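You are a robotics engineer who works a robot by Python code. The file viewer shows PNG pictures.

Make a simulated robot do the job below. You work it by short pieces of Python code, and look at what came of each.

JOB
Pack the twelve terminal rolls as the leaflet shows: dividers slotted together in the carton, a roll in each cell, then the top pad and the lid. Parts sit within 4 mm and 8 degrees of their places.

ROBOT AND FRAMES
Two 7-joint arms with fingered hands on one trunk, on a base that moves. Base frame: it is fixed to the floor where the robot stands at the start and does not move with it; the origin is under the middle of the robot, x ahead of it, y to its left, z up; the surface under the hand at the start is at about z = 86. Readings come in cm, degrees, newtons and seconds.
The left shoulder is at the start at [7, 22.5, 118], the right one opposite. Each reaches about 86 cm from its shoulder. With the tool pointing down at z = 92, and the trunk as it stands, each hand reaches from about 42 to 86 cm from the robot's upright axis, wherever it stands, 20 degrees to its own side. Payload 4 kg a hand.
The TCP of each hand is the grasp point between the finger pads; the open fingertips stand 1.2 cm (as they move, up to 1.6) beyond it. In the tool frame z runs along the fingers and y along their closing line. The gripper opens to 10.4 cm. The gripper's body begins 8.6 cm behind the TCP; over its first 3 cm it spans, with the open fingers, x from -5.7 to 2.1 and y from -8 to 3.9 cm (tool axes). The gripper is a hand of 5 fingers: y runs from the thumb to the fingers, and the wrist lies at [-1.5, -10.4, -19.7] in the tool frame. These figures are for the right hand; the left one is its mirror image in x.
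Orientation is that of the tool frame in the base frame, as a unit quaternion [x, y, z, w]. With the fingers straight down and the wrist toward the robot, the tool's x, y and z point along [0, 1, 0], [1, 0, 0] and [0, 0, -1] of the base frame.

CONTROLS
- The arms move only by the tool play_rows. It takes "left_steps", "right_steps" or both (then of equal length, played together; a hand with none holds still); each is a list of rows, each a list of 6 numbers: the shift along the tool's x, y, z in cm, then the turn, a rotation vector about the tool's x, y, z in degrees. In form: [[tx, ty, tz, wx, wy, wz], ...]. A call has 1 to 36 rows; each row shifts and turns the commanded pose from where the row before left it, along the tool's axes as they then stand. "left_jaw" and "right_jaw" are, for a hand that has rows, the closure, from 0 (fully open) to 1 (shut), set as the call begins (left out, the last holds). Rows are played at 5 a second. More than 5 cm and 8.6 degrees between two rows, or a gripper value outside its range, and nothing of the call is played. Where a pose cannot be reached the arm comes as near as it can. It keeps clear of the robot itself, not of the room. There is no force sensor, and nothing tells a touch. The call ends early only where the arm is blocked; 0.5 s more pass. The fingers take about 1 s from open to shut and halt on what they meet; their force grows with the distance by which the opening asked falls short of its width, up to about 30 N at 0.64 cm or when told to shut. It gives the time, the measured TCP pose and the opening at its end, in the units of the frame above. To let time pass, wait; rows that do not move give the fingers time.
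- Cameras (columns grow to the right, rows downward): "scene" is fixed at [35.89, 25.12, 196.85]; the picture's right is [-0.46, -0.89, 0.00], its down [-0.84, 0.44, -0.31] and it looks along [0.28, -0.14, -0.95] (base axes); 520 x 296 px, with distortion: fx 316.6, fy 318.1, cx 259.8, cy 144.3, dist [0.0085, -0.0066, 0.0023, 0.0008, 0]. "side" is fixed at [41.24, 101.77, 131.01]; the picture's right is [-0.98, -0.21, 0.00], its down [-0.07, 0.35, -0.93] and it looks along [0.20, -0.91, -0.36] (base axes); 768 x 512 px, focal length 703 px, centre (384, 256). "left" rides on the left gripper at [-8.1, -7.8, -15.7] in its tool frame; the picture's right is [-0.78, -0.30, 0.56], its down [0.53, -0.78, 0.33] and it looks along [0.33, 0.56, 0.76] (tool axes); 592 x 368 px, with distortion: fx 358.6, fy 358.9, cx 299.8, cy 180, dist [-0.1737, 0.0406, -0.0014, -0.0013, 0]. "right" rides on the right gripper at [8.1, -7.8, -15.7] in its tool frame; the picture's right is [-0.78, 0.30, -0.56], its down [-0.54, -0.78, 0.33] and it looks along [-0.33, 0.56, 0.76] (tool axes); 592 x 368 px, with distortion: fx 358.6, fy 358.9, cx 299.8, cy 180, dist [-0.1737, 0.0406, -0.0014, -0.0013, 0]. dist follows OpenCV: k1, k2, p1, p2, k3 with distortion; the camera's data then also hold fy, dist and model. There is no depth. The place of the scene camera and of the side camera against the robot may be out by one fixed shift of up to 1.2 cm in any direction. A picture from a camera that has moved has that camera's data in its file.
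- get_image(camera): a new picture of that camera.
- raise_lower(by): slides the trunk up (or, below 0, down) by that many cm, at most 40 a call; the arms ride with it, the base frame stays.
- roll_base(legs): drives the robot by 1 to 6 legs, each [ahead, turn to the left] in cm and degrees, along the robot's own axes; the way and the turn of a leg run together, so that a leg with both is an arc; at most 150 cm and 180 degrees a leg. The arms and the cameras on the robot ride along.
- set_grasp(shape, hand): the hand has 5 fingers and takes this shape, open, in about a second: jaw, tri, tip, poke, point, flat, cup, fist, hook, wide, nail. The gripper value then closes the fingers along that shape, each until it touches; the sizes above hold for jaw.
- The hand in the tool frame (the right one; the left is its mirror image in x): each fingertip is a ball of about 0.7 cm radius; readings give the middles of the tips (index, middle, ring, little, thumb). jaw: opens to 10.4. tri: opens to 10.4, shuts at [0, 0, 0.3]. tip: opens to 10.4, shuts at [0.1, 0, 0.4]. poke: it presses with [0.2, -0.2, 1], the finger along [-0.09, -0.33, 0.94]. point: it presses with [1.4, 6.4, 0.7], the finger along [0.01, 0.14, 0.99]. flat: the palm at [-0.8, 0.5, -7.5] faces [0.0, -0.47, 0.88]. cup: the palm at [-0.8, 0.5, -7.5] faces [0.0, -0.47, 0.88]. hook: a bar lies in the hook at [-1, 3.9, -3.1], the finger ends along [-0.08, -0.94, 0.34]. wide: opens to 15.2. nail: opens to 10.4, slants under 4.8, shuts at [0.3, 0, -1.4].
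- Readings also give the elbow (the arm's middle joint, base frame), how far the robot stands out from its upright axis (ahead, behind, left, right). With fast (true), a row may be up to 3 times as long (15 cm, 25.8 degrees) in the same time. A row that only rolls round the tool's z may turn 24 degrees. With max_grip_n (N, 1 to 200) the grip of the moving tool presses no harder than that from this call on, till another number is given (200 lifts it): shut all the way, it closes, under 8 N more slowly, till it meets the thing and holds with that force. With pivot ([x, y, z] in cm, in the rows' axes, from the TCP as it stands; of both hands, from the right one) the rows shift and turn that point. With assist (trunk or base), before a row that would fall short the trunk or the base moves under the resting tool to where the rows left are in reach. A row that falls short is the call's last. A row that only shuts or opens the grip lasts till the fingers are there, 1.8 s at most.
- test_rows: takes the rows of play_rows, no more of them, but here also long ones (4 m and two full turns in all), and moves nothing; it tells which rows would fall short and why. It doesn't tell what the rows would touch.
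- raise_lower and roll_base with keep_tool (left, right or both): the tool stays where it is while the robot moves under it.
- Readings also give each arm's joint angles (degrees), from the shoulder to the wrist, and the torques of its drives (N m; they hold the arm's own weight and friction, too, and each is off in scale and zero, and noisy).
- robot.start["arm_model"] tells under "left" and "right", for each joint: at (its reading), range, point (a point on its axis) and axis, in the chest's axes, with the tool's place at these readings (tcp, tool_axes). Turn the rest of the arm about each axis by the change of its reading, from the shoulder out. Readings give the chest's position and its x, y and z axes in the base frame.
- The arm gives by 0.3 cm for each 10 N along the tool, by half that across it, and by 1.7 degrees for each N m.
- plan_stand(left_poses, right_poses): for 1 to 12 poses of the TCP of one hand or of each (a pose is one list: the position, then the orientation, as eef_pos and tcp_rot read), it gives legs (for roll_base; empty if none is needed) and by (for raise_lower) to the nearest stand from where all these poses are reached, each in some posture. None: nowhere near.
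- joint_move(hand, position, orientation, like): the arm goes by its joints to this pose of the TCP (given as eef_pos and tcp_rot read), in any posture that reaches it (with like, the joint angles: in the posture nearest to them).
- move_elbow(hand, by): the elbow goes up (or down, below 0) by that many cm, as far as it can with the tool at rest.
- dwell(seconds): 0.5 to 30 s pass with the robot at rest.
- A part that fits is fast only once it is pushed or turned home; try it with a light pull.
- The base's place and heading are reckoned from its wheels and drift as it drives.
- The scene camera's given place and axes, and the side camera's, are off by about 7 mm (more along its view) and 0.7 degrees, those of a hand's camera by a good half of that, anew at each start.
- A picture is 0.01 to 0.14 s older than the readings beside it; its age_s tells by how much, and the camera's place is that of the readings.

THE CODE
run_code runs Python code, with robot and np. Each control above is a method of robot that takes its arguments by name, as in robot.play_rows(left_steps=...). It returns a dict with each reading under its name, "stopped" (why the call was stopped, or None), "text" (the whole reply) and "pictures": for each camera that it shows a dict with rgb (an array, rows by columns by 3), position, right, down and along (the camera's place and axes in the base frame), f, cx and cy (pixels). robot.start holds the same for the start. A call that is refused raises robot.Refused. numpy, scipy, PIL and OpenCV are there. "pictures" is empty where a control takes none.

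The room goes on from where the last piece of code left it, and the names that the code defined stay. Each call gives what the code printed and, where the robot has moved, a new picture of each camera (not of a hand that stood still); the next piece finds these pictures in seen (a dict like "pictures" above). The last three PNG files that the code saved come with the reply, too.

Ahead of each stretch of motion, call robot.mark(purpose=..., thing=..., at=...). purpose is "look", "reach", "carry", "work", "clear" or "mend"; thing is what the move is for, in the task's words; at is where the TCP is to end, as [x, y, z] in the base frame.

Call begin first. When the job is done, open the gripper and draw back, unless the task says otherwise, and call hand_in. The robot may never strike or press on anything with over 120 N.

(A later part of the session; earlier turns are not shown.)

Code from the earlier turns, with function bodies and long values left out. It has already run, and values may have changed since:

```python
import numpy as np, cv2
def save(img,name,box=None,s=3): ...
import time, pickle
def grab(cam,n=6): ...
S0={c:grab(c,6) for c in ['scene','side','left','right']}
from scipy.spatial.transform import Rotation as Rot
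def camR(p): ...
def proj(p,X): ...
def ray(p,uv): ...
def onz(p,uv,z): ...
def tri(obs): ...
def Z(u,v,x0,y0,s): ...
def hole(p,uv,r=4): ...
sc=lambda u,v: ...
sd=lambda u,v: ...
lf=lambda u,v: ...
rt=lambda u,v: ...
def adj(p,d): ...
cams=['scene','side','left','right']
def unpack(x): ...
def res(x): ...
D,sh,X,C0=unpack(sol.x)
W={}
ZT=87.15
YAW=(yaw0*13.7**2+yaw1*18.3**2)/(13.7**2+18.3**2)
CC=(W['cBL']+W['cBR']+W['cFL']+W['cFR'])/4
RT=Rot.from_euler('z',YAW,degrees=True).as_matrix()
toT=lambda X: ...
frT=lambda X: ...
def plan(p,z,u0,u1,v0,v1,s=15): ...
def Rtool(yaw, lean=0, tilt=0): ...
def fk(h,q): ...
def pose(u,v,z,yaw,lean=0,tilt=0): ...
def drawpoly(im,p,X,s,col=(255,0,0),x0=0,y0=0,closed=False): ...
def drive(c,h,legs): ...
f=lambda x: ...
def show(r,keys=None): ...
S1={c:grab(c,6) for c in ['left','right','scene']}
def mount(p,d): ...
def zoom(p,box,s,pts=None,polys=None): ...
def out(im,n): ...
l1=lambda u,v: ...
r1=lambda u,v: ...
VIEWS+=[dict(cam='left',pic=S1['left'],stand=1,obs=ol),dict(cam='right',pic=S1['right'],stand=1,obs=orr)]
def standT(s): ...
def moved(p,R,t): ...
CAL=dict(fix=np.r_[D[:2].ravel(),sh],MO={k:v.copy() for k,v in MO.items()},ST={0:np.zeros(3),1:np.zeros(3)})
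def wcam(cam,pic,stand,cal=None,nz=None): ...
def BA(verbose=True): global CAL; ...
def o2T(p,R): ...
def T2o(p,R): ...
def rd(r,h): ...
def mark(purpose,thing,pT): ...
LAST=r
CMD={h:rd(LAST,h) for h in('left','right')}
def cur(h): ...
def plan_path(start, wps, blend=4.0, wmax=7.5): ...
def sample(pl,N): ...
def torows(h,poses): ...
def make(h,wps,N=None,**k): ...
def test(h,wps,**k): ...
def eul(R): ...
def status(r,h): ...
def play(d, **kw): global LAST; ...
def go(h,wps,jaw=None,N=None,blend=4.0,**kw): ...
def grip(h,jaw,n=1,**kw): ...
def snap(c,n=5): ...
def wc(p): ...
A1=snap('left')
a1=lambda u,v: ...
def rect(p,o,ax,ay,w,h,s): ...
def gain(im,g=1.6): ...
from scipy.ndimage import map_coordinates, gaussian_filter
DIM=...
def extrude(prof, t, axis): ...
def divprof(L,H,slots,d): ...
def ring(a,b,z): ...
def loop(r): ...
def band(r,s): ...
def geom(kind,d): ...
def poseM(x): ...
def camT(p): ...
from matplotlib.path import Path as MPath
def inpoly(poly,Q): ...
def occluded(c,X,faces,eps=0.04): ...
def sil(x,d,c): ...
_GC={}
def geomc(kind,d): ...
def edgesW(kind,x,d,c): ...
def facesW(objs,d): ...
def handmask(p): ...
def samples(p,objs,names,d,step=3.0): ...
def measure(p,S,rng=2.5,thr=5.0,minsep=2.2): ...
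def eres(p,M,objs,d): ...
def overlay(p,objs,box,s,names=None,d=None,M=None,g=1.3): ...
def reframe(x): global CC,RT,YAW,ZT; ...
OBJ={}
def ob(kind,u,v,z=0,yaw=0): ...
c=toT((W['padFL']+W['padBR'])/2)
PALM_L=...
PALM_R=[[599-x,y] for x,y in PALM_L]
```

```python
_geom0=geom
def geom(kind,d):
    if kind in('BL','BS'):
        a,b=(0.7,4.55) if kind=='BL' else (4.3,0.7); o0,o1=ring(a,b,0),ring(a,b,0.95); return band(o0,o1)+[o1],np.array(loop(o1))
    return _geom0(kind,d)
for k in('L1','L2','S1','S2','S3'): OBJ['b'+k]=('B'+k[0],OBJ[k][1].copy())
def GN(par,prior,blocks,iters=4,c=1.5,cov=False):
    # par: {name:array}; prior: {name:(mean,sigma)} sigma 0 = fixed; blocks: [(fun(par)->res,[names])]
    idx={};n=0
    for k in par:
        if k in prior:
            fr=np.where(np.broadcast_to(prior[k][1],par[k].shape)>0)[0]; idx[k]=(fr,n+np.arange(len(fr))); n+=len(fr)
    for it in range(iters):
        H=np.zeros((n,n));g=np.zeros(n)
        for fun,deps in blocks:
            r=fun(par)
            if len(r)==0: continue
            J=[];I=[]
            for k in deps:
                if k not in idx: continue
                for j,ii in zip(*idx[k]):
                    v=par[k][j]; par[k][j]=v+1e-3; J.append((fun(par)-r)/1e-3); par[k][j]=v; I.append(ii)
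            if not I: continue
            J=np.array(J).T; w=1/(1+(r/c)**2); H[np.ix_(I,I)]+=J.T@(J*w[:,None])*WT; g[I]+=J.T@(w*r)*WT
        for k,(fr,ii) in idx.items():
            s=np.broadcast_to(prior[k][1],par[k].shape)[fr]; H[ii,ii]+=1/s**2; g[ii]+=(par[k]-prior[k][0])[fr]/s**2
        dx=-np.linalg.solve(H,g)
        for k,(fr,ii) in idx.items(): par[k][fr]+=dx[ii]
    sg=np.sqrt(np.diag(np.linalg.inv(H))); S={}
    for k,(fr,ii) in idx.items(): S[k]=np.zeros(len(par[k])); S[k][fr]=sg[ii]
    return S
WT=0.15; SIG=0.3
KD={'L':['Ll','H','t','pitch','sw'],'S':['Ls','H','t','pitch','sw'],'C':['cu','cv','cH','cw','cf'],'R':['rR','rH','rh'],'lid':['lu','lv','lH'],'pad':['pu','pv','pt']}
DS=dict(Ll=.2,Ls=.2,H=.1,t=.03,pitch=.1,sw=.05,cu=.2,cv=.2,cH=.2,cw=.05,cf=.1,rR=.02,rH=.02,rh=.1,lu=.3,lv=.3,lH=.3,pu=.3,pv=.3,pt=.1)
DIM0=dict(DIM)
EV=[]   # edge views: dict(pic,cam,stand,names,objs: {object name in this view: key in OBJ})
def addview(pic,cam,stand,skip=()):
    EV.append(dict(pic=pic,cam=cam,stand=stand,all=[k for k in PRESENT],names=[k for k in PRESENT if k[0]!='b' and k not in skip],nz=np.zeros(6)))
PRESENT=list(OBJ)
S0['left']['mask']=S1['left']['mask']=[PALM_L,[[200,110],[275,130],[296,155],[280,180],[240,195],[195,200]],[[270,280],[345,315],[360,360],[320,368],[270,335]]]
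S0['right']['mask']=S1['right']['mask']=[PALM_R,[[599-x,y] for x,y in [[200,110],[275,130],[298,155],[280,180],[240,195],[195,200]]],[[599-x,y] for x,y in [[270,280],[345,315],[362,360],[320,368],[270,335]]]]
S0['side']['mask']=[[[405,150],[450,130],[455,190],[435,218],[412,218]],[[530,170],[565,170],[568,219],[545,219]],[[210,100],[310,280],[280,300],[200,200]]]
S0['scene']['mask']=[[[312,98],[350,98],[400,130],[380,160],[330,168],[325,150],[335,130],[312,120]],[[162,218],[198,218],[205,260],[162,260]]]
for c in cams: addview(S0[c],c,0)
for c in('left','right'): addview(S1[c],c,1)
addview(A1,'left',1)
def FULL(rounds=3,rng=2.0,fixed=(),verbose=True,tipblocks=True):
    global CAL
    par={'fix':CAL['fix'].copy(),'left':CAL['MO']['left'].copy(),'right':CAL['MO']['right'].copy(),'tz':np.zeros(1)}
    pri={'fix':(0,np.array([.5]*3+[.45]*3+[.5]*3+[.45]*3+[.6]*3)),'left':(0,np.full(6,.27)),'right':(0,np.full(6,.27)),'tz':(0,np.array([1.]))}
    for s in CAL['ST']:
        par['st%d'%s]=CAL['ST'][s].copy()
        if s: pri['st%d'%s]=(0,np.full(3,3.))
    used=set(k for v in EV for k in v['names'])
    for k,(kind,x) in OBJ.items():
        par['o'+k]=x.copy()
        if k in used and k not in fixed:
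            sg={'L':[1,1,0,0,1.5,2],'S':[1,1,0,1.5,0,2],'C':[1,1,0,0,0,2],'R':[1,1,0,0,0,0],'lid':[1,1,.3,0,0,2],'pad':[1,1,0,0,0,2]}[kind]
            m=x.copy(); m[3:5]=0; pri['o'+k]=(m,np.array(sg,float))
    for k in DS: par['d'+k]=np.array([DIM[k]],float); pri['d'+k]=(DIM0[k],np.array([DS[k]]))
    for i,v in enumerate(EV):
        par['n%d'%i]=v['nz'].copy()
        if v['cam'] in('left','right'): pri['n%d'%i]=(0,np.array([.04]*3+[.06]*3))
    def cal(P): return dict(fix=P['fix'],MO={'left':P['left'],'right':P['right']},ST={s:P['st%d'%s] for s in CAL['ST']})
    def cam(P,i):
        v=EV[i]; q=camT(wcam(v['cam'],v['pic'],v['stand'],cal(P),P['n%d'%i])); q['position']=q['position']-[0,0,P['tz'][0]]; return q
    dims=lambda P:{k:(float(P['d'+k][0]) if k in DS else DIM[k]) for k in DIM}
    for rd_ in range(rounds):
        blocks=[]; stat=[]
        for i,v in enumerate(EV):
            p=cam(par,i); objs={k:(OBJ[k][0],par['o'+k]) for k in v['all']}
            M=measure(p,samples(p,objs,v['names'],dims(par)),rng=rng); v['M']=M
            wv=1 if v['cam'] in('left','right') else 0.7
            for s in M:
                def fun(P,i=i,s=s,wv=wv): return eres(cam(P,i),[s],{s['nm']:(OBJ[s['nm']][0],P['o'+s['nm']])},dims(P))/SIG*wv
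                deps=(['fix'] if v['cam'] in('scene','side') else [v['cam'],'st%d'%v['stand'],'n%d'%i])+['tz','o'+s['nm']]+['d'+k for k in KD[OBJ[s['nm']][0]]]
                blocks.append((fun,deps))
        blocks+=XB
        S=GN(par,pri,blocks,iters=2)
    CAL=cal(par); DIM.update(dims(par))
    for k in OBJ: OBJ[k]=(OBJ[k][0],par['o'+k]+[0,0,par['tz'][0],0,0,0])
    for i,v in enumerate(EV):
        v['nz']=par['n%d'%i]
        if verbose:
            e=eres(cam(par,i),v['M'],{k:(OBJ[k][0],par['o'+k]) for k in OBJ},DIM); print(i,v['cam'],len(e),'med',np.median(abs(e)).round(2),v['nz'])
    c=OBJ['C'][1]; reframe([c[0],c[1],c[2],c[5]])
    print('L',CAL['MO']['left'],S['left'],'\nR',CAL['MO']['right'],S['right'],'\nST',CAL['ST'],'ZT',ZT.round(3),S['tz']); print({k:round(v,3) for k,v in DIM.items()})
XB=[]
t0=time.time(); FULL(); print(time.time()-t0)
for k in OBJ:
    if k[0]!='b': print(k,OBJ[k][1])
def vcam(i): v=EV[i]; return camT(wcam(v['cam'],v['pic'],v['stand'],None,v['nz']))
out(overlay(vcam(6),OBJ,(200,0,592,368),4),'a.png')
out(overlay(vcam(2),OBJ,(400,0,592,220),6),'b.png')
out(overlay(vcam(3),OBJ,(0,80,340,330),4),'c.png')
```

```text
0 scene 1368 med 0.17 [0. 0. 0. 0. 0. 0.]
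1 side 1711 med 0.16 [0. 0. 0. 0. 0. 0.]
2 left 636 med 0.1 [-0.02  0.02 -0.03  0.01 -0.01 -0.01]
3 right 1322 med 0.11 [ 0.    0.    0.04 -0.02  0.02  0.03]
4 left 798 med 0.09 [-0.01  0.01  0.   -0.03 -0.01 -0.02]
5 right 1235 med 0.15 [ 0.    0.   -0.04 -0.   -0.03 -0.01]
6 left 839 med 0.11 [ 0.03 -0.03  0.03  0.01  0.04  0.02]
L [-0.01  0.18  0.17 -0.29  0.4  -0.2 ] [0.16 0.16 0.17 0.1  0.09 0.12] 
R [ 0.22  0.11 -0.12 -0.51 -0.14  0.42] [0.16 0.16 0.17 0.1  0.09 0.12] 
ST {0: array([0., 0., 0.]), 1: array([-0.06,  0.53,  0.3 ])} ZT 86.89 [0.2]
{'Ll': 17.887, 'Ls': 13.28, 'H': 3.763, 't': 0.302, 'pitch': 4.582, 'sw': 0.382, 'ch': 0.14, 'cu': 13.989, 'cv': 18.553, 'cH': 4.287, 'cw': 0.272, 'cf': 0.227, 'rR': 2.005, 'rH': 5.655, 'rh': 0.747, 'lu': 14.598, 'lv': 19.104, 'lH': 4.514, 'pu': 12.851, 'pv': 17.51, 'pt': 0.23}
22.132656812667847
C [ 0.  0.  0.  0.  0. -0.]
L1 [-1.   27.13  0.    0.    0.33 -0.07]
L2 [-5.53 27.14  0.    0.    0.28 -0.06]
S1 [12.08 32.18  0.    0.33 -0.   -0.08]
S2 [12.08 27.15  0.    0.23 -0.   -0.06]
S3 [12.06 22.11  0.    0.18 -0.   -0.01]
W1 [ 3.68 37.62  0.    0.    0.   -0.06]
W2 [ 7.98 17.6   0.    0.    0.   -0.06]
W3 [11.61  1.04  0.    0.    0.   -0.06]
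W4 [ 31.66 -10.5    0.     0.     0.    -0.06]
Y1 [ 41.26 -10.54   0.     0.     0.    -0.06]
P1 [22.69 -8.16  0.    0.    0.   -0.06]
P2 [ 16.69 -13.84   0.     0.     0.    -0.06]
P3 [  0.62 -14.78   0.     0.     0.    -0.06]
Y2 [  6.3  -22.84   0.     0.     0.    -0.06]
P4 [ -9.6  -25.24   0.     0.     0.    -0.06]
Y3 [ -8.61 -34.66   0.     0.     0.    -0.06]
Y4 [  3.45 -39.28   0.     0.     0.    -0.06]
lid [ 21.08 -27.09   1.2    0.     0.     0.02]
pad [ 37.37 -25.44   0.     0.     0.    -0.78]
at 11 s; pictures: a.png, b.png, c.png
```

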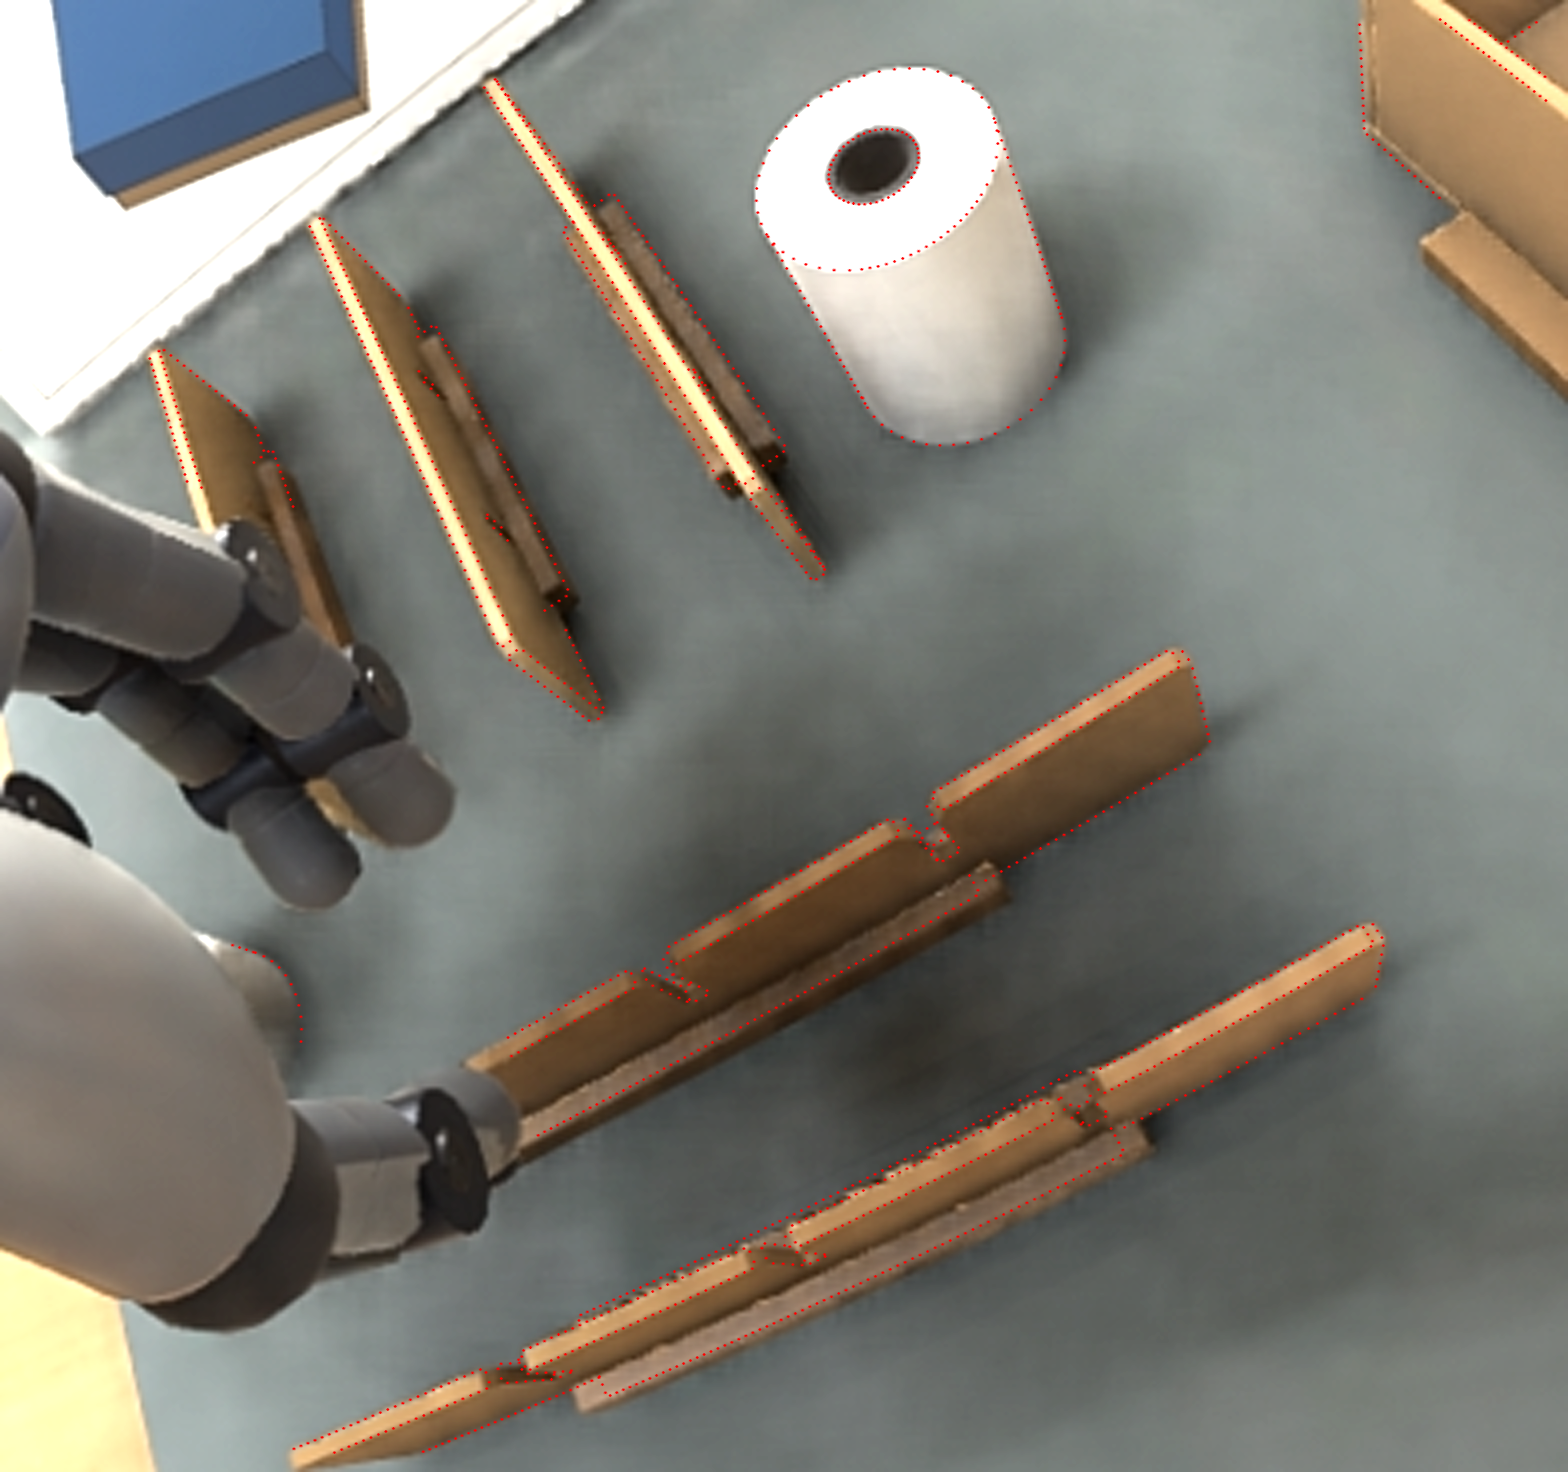

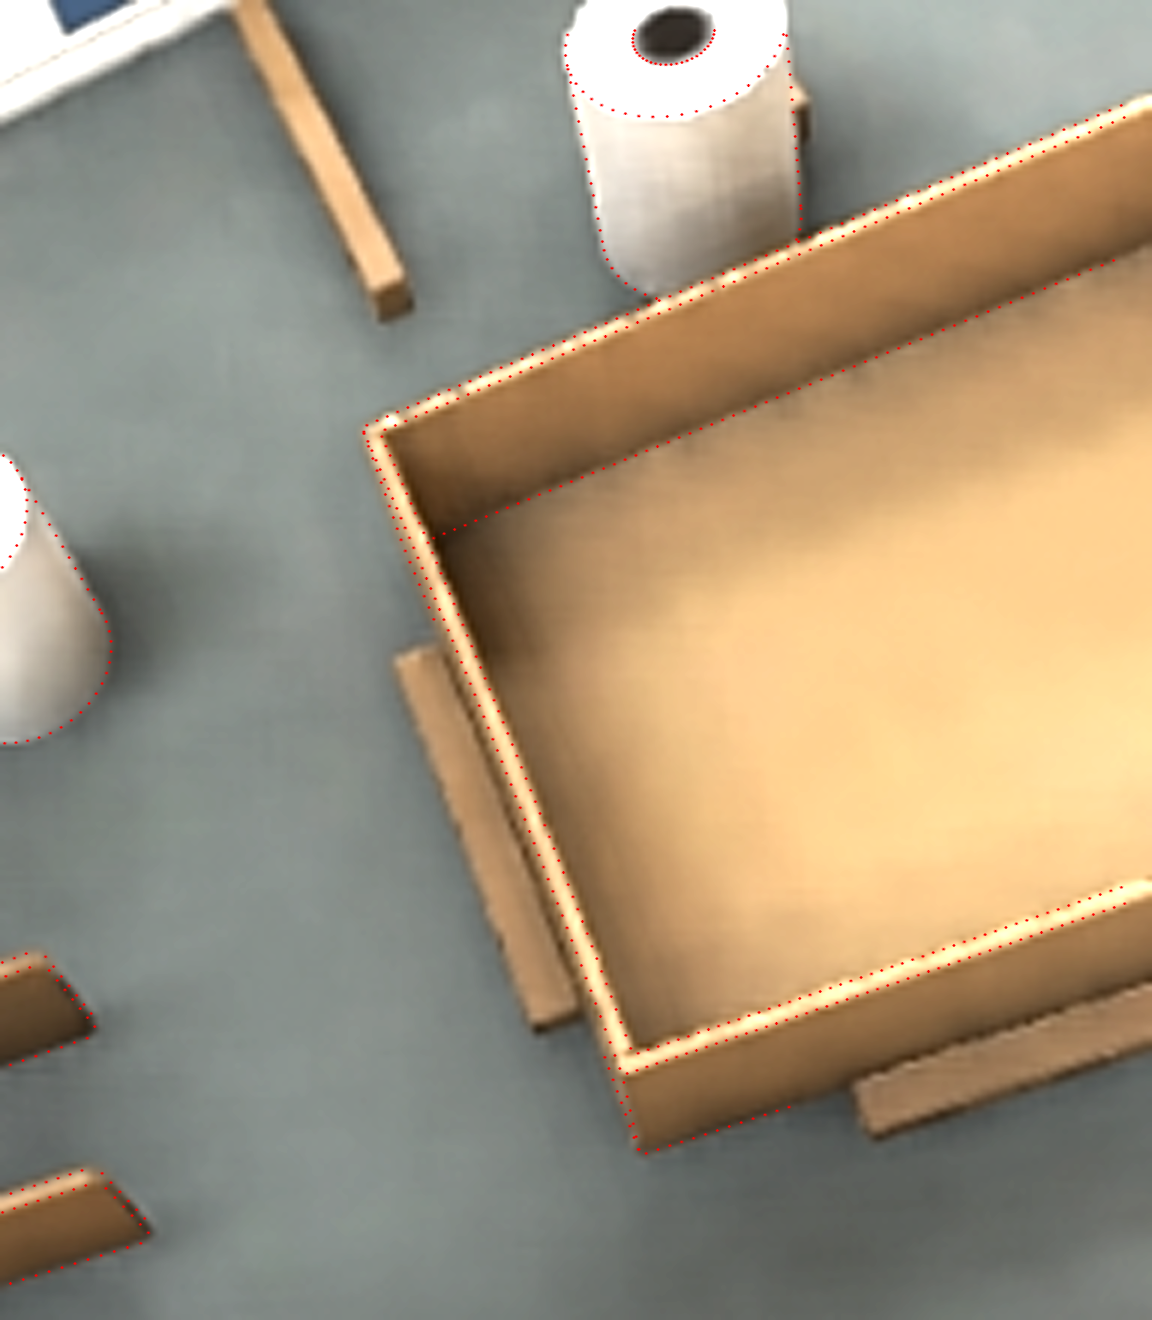

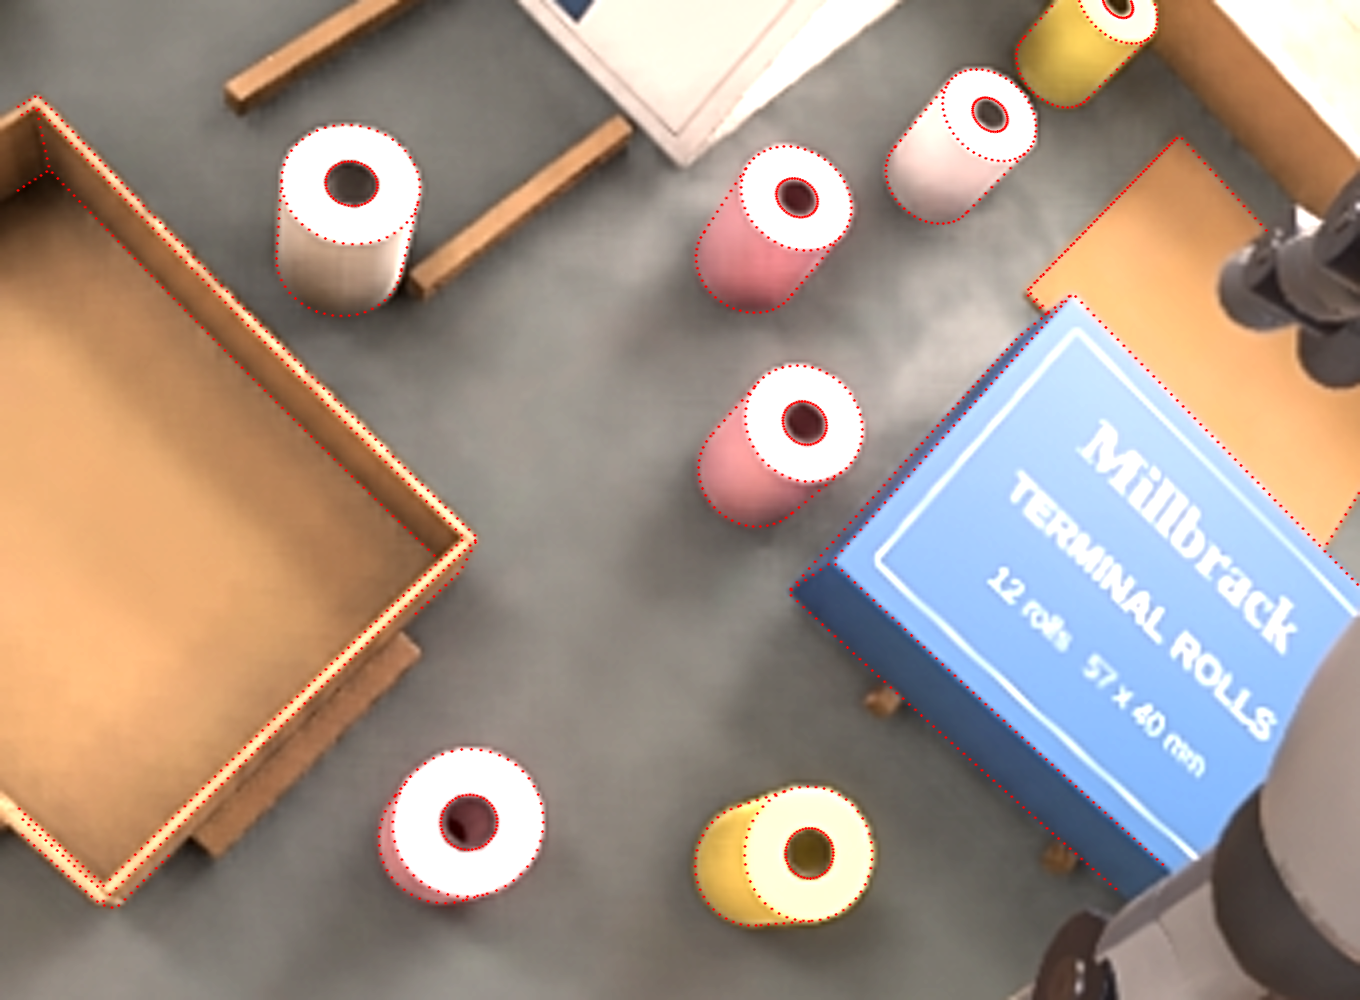

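```python
def toolcam(pic,h,r,nz=0):
    p,R=rd(r,h); q=mount(pic,CAL['MO'][h]+nz); return moved(q,R.T,-R.T@p)
for nm,pic,r in(('S0',S0['left'],robot.start),('A1',A1,A1['r'])):
    p,R=rd(r,'left'); print(nm,R.T@(pic['position']-p),(R.T@camR(pic)).T.round(4))
p,R=rd(robot.start,'right'); print(R.T@(S0['right']['position']-p),(R.T@camR(S0['right'])).T.round(4))
def ballpoly(cam,c,r):
    v=c-cam['position']; Dd=np.linalg.norm(v); v=v/Dd; a=np.cross(v,[1,0.1,0]);a/=np.linalg.norm(a);b=np.cross(v,a); an=np.linspace(0,2*np.pi,60)[:,None]
    return c-v*r*r/Dd+r*np.sqrt(1-(r/Dd)**2)*(np.cos(an)*a+np.sin(an)*b)
def tipview(pic,h,r,box,s,rad=0.7):
    cam=toolcam(pic,h,r); return gain(zoom(cam,box,s,None,[ballpoly(cam,np.array(t),rad) for t in np.array(r[h+'_fingertips'])[[0,1,4]]]),1.8)
out(tipview(A1,'left',A1['r'],(240,160,350,320),9),'a.png')
out(np.hstack([tipview(S0['left'],'left',robot.start,(220,120,370,368),5),tipview(S0['right'],'right',robot.start,(230,120,380,368),5)]),'b.png')
```

```text
S0 [ -8.17  -7.71 -15.75] [[-0.78 -0.3   0.56]
 [ 0.53 -0.78  0.33]
 [ 0.33  0.56  0.76]]
A1 [ -8.04  -7.81 -15.87] [[-0.78 -0.29  0.56]
 [ 0.53 -0.78  0.33]
 [ 0.33  0.56  0.76]]
[  8.24  -7.91 -15.77] [[-0.77  0.3  -0.56]
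 [-0.54 -0.78  0.33]
 [-0.33  0.56  0.76]]
at 11 s; pictures: a.png, b.png
```

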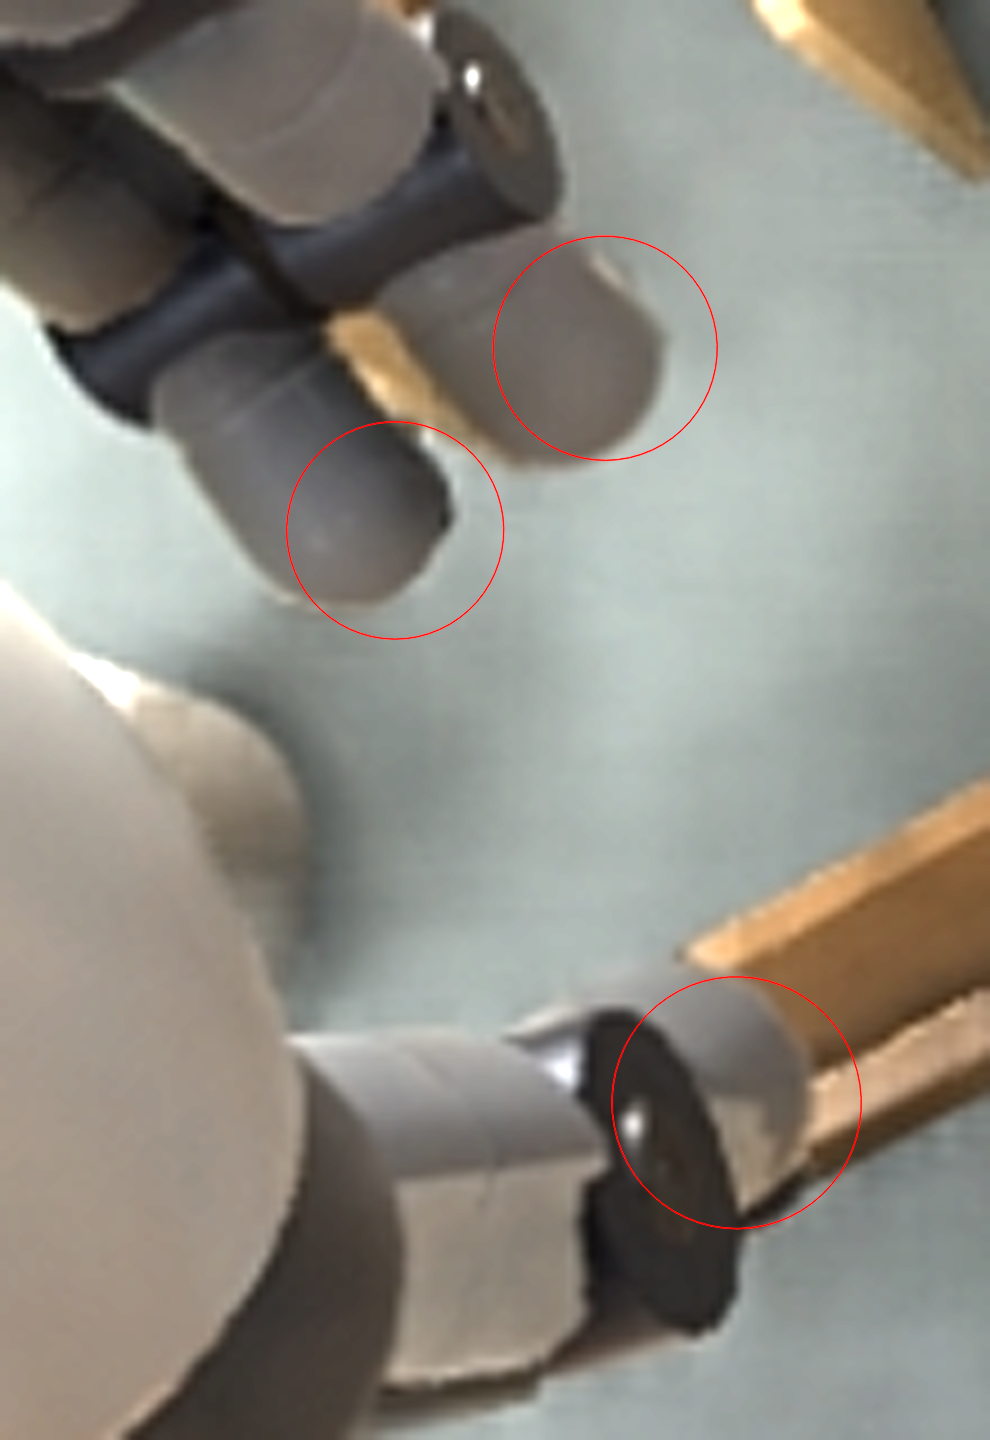

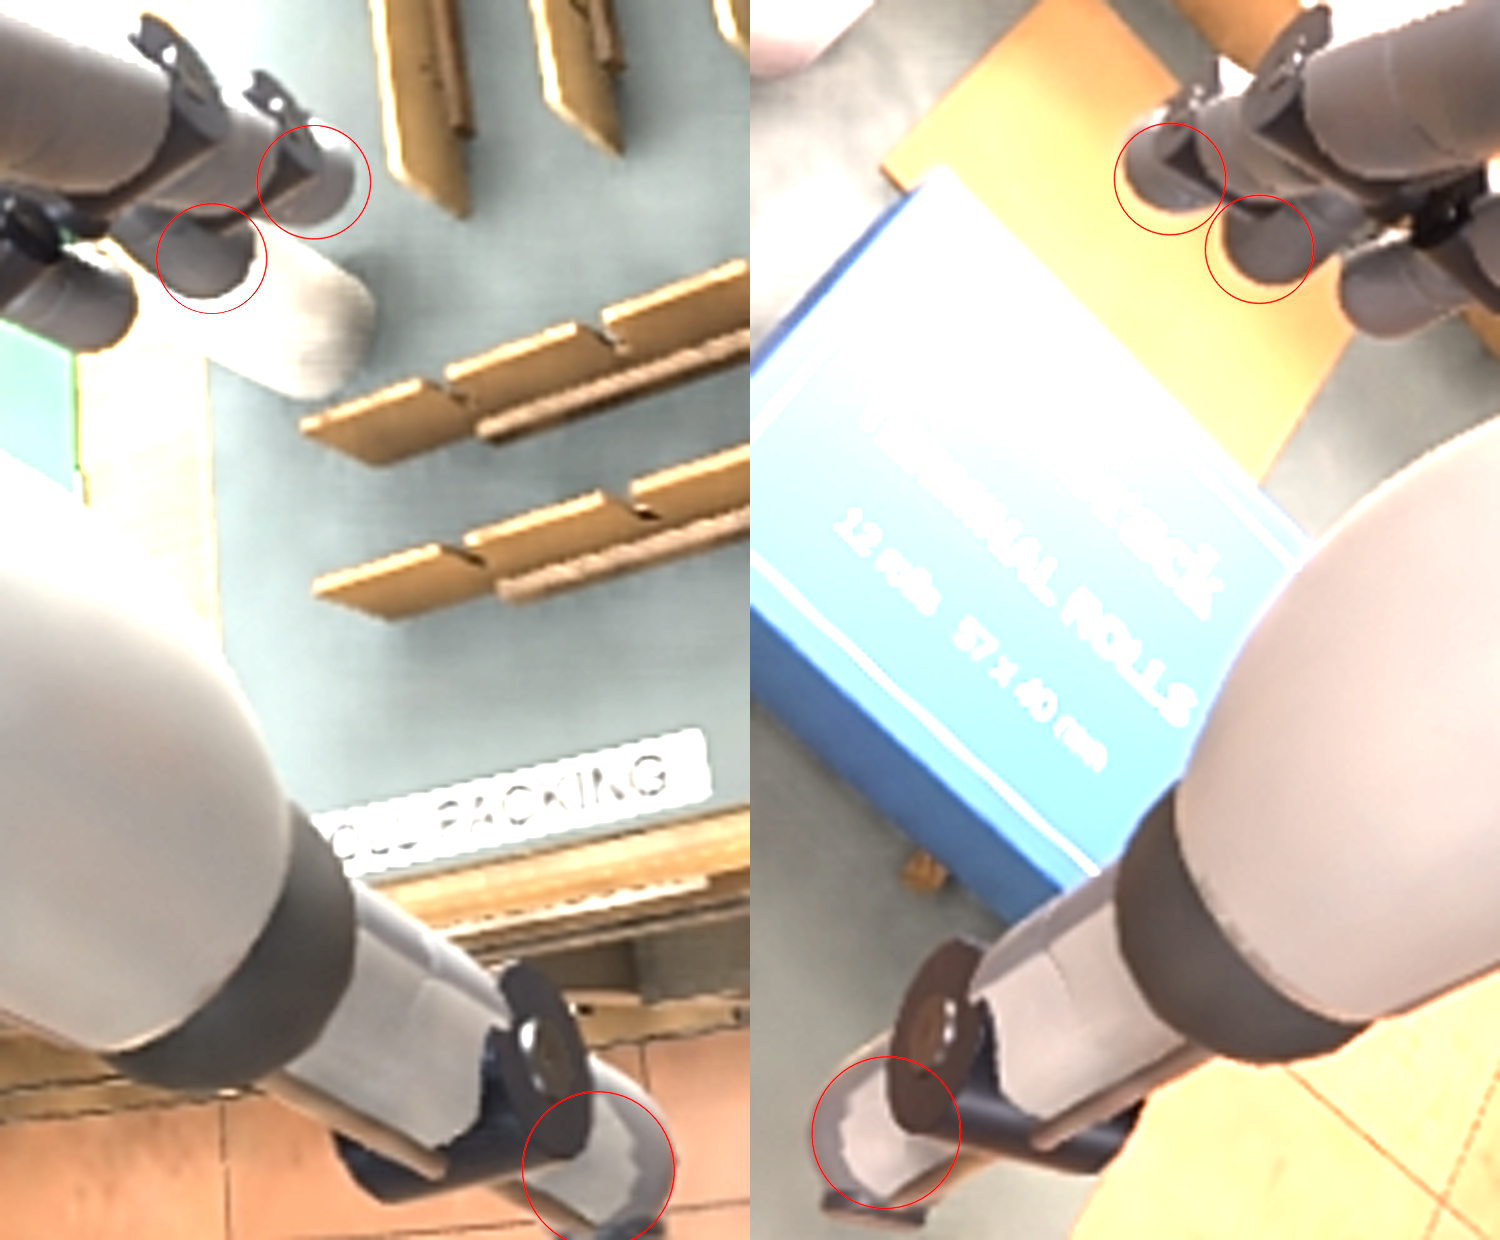

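```python
CO={'left':np.array([-8.13,-7.81,-15.76]),'right':np.array([8.13,-7.81,-15.76])}
CR={}
_a=[rd(r,'left')[1].T@camR(p) for p,r in((S0['left'],robot.start),(A1,A1['r']))]
_m=np.diag([-1,1,1.]); _a.append(_m@rd(robot.start,'right')[1].T@camR(S0['right'])@_m)
CR['left']=Rot.from_matrix(_a).mean().as_matrix(); CR['right']=_m@CR['left']@_m
def tcp_o(pic,h):
    R=camR(pic)@CR[h].T; return pic['position']-R@CO[h],R
OFFS=[]
def sync(h,pic=None,verbose=True):
    pic=pic or snap(h,1); m=tcp_o(pic,h); p,R=o2T(*m); pc,Rc=cur(h); e=rd(LAST,h); OFFS.append((h,e[1].T@(pic['position']-e[0])))
    if verbose: print('cam-based TCP',p,eul(R),'minus cmd',p-pc,np.degrees(Rot.from_matrix(R@Rc.T).as_rotvec()))
    CMD[h]=m; return p,R
sync('left',A1)
L=OBJ['L1'][1]; g=np.array([L[0]+0.03,L[1]+2.1,3.15])
go('left',[(g+[0,0,2.5],Rtool(0),2),(g,None,1.2)],blend=1.5)
A2=snap('left'); sync('left',A2); print(LAST['left_fingertips'])
A2['mask']=A1['mask']
out(overlay(camT(wc(A2)),OBJ,(200,60,592,368),4),'a.png')
```

```text
cam-based TCP [-0.99 28.97  8.15] [-0.39  0.2   0.05] minus cmd [-0.21  0.06 -0.11] [-0.39  0.2   0.15]
left t 12.0 at [-0.78 29.17  3.2 ] rot [0.14 0.18 0.09] err [ 0.19 -0.06  0.05] [0.14 0.18 0.08] w 3.11 elbow [-39.  37.  11.] q [-16.7, 48.4, 26.9, 127.5, 49.0, -80.4, 14.7]  
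cam-based TCP [-0.99 29.3   3.16] [0.18 0.05 0.07] minus cmd [-0.02  0.07  0.01] [0.18 0.05 0.07]
[[-0.95, 2.34, 0.31], [0.94, 2.13, 0.44], [2.5, -0.68, -5.46], [3.63, -0.8, -6.21], [-0.08, -2.37, 0.29]]
at 12 s; pictures: scene, left, side, a.png
```

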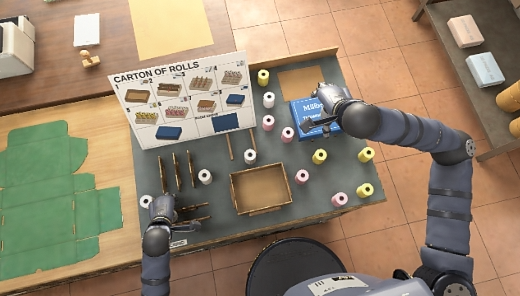

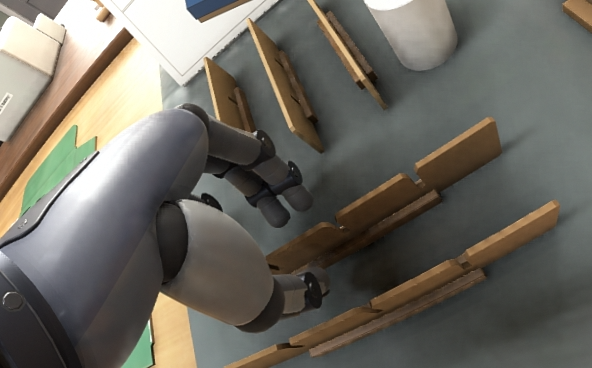

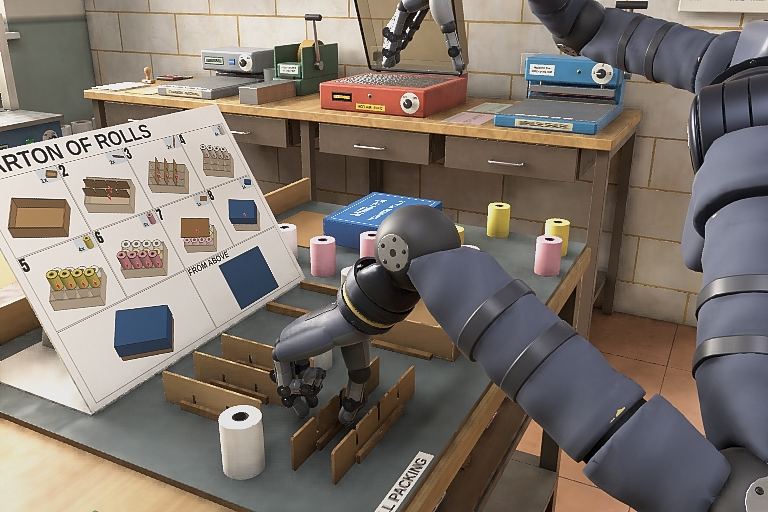

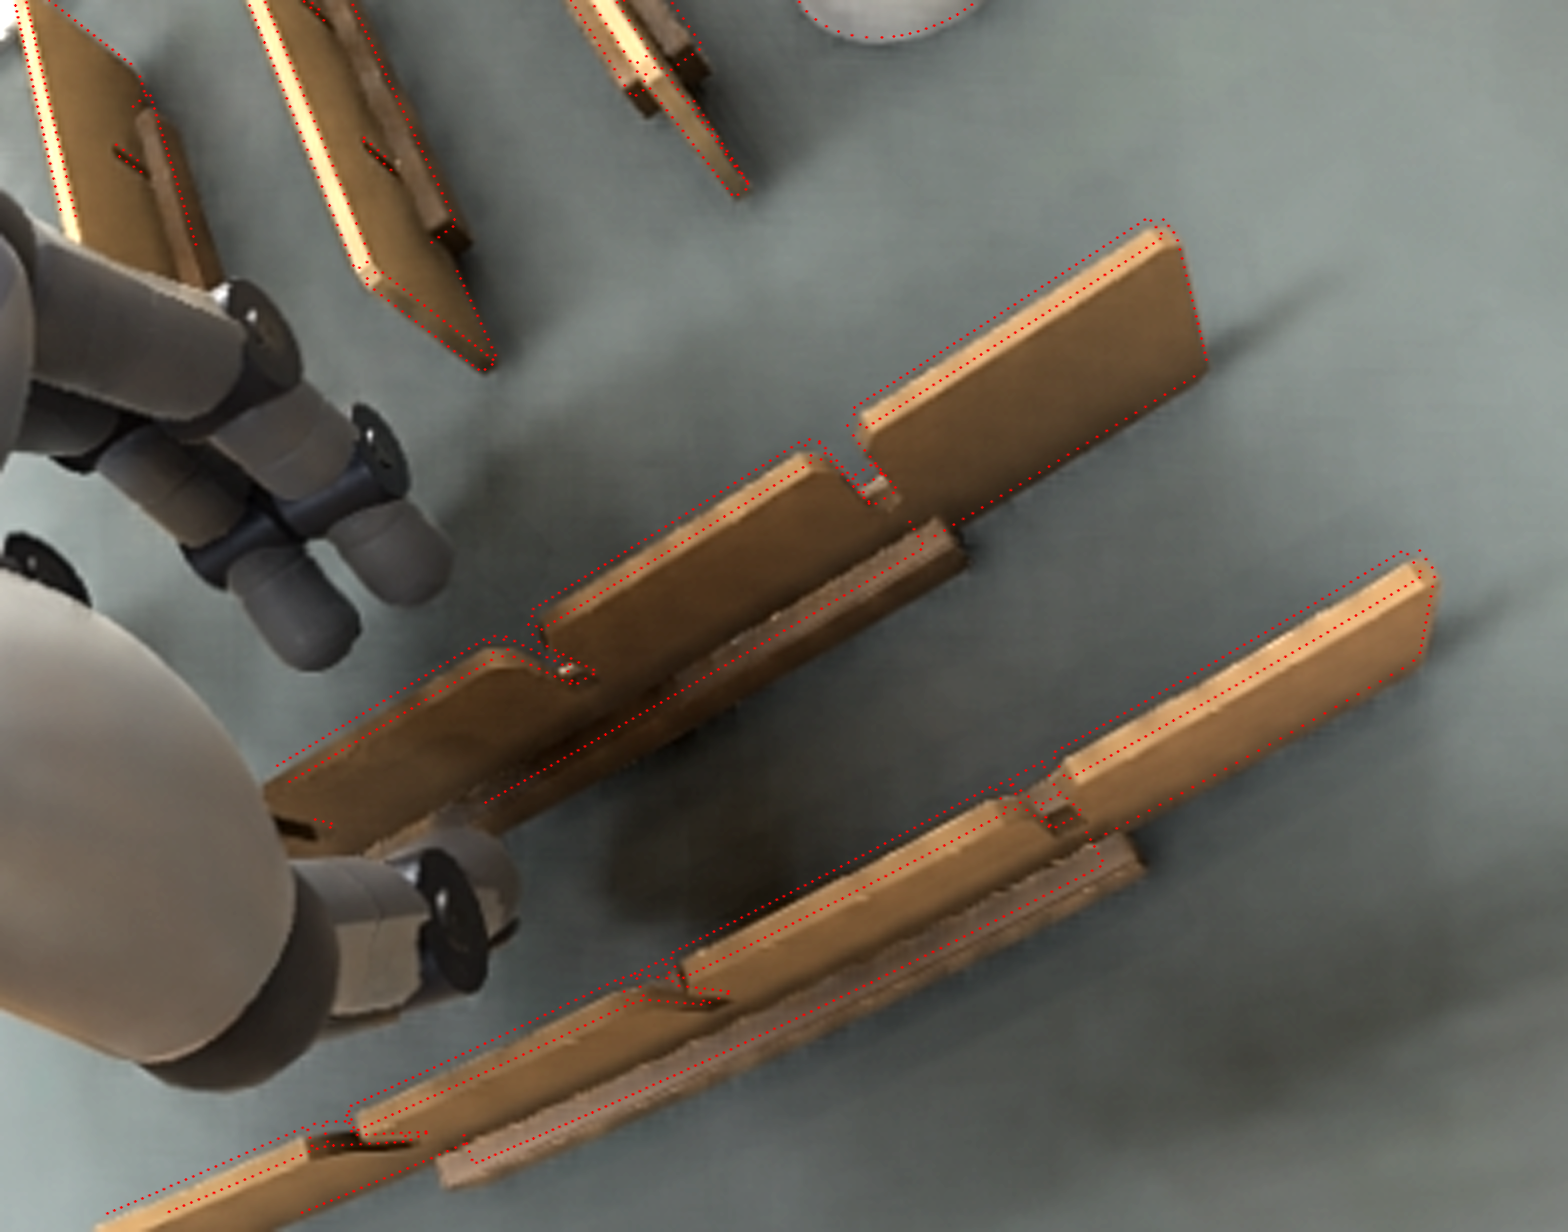

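```python
def profiles(p,S,rng):
    img=(np.mean(p['ims'],0) if 'ims' in p else p['rgb'].astype(np.float32)); o=np.arange(-rng-1,rng+1.01,0.5)
    uv=np.concatenate([s['uv'] for s in S]); n=np.concatenate([s['n'] for s in S]); t=np.c_[n[:,1],-n[:,0]]; pr=0
    for a in(-1.5,0,1.5):
        Q=uv[:,None]+n[:,None]*o[None,:,None]+a*t[:,None]
        pr=pr+np.stack([map_coordinates(img[...,c],[Q[...,1],Q[...,0]],order=1,mode='nearest') for c in range(3)],-1)/3
    return o[2:-2],np.sqrt(np.minimum(np.linalg.norm(pr[:,4:]-pr[:,:-4],axis=2),120))
def coarse(items,x0,sig,rng=14,seed=0):
    # items: list of (cam(x), objs(x), names)
    G=[];J=[]; fr=np.where(np.array(sig)>0)[0]
    for camf,objf,names in items:
        p=camf(x0); S=samples(p,objf(x0),names,DIM,4.0)
        if not S: continue
        oo,g=profiles(p,S,rng); M=[dict(s,m=s['uv'],g=np.full(len(s['uv']),99.)) for s in S]; j=[]
        for k in fr:
            x=x0.copy(); x[k]+=0.01; j.append(eres(camf(x),M,objf(x),DIM)/0.01)
        G.append(g);J.append(np.array(j).T)
    if not G: return x0
    G=np.concatenate(G);J=np.concatenate(J); rg=np.random.default_rng(seed); ar=np.arange(len(G))[:,None]; s0=np.array(sig,float)[fr]
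    def score(Dx):
        i=np.clip(np.round((J@Dx.T-oo[0])/0.5).astype(int),0,len(oo)-1); return G[ar,i].mean(0)-0.02*((Dx/s0)**2).sum(1)
    pop=rg.normal(size=(6000,len(fr)))*s0; pop[0]=0
    for f in(0.4,0.25,0.15,0.08,0.04,0.02):
        sc_=score(pop); top=pop[np.argsort(-sc_)[:40]]; pop=np.r_[top,np.repeat(top,50,0)+rg.normal(size=(2000,len(fr)))*s0*f]
    x=x0.copy(); x[fr]+=pop[score(pop).argmax()]; return x
CS=np.array([.09]*3+[.12]*3)
def pcam(p,nz=None):
    nz=p.get('nz',np.zeros(6)) if nz is None else nz
    return camT(wcam(p['cam'],p,p['stand'],None,nz)) if p['cam'] in('left','right') else camT(wc(p))
def scene(): return {k:OBJ[k] for k in PRESENT}
def locate(pics,free=None,use=None,skip=(),docoarse=True,verbose=True,rounds=3,cs=CS):
    # pics: list of snaps taken at the same moment; free: {object: sigma6}
    free=free or {}; objs=scene(); names=[k for k in (use or objs) if k[0]!='b' and k not in skip]; names+= [k for k in free if k not in names]
    par={'o'+k:objs[k][1].copy() for k in objs}; pri={'o'+k:(objs[k][1].copy(),np.array(s,float)) for k,s in free.items()}
    ob_=lambda P:{k:(objs[k][0],P['o'+k]) for k in objs}
    for i,p in enumerate(pics):
        par['n%d'%i]=p.get('nz',np.zeros(6)).copy()
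        if p['cam'] in('left','right'):
            pri['n%d'%i]=(0,cs)
            if docoarse and 'nz' not in p: par['n%d'%i]=coarse([(lambda x,p=p:pcam(p,x),lambda x:objs,[k for k in names if k not in free or max(free[k][:3])<0.1])],np.zeros(6),cs)
    if docoarse:
        for k,s in free.items():
            if max(s[:3])<0.1: continue
            par['o'+k]=coarse([(lambda x,i=i,p=p:pcam(p,par['n%d'%i]),lambda x,k=k:{**ob_(par),k:(objs[k][0],x)},[k]) for i,p in enumerate(pics)],par['o'+k],s,rng=14 if max(s[:3])<0.35 else 30)
    for rd_ in range(rounds):
        blocks=[]
        for i,p in enumerate(pics):
            q=pcam(p,par['n%d'%i]); p['M']=measure(q,samples(q,ob_(par),names,DIM,2.5),rng=2.0 if rd_==0 else 1.5)
            for s in p['M']:
                if p['cam'] not in('left','right') and s['nm'] not in free: continue
                blocks.append((lambda P,i=i,p=p,s=s:eres(pcam(p,P['n%d'%i]),[s],{s['nm']:(objs[s['nm']][0],P['o'+s['nm']])},DIM)/SIG*(1 if p['cam'] in('left','right') else 0.6),['n%d'%i,'o'+s['nm']]))
        S=GN(par,pri,blocks,iters=2)
    for k in free: OBJ[k]=(objs[k][0],par['o'+k])
    for i,p in enumerate(pics):
        p['nz']=par['n%d'%i]; p['objs']={k:(v[0],v[1].copy()) for k,v in scene().items()}
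        if verbose: print(p['cam'],'nz',p['nz'],{s['nm']:(len(s['ei']),float(np.median(abs(eres(pcam(p),[s],scene(),DIM))).round(2))) for s in p['M'] if p['cam'] in('left','right') or s['nm'] in free})
    if verbose:
        for k in free: print(' ',k,OBJ[k][1],'+-',S['o'+k])
def tcpT(p):
    h=p['cam']; q=pcam(p); mo=CAL['MO'][h]; Rn=camR(q)@Rot.from_rotvec(np.radians(mo[3:])).as_matrix().T; pos=q['position']-Rn@mo[:3]; R=Rn@CR[h].T
    return pos-R@CO[h],R
def vsync(p):
    h=p['cam']; t,R=tcpT(p); pc,Rc=cur(h); print('seen TCP',t,eul(R),'minus cmd',t-pc,np.degrees(Rot.from_matrix(R@Rc.T).as_rotvec())); CMD[h]=T2o(t,R); return t,R
A1.pop('nz',None); locate([A1]); print(tcpT(A1)[0],eul(tcpT(A1)[1]))
locate([A2]); vsync(A2)
out(overlay(pcam(A2),scene(),(200,60,592,368),4),'a.png')
```

```text
left nz [ 0.02 -0.02  0.04  0.01  0.06  0.  ] {'C': (58, 0.14), 'L1': (190, 0.09), 'L2': (296, 0.15), 'S1': (46, 0.08), 'S2': (135, 0.08), 'S3': (87, 0.09), 'W1': (13, 0.27), 'W2': (153, 0.16)}
[-0.96 28.94  8.11] [-0.44  0.22  0.03]
left nz [-0.05 -0.1   0.03 -0.01  0.04 -0.01] {'L1': (266, 0.11), 'L2': (356, 0.15), 'S1': (70, 0.07), 'S2': (144, 0.09), 'S3': (72, 0.08), 'W2': (73, 0.14)}
seen TCP [-0.89 29.28  3.19] [0.14 0.08 0.07] minus cmd [ 0.1  -0.02  0.03] [-0.04  0.03  0.  ]
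at 12 s; pictures: a.png
```

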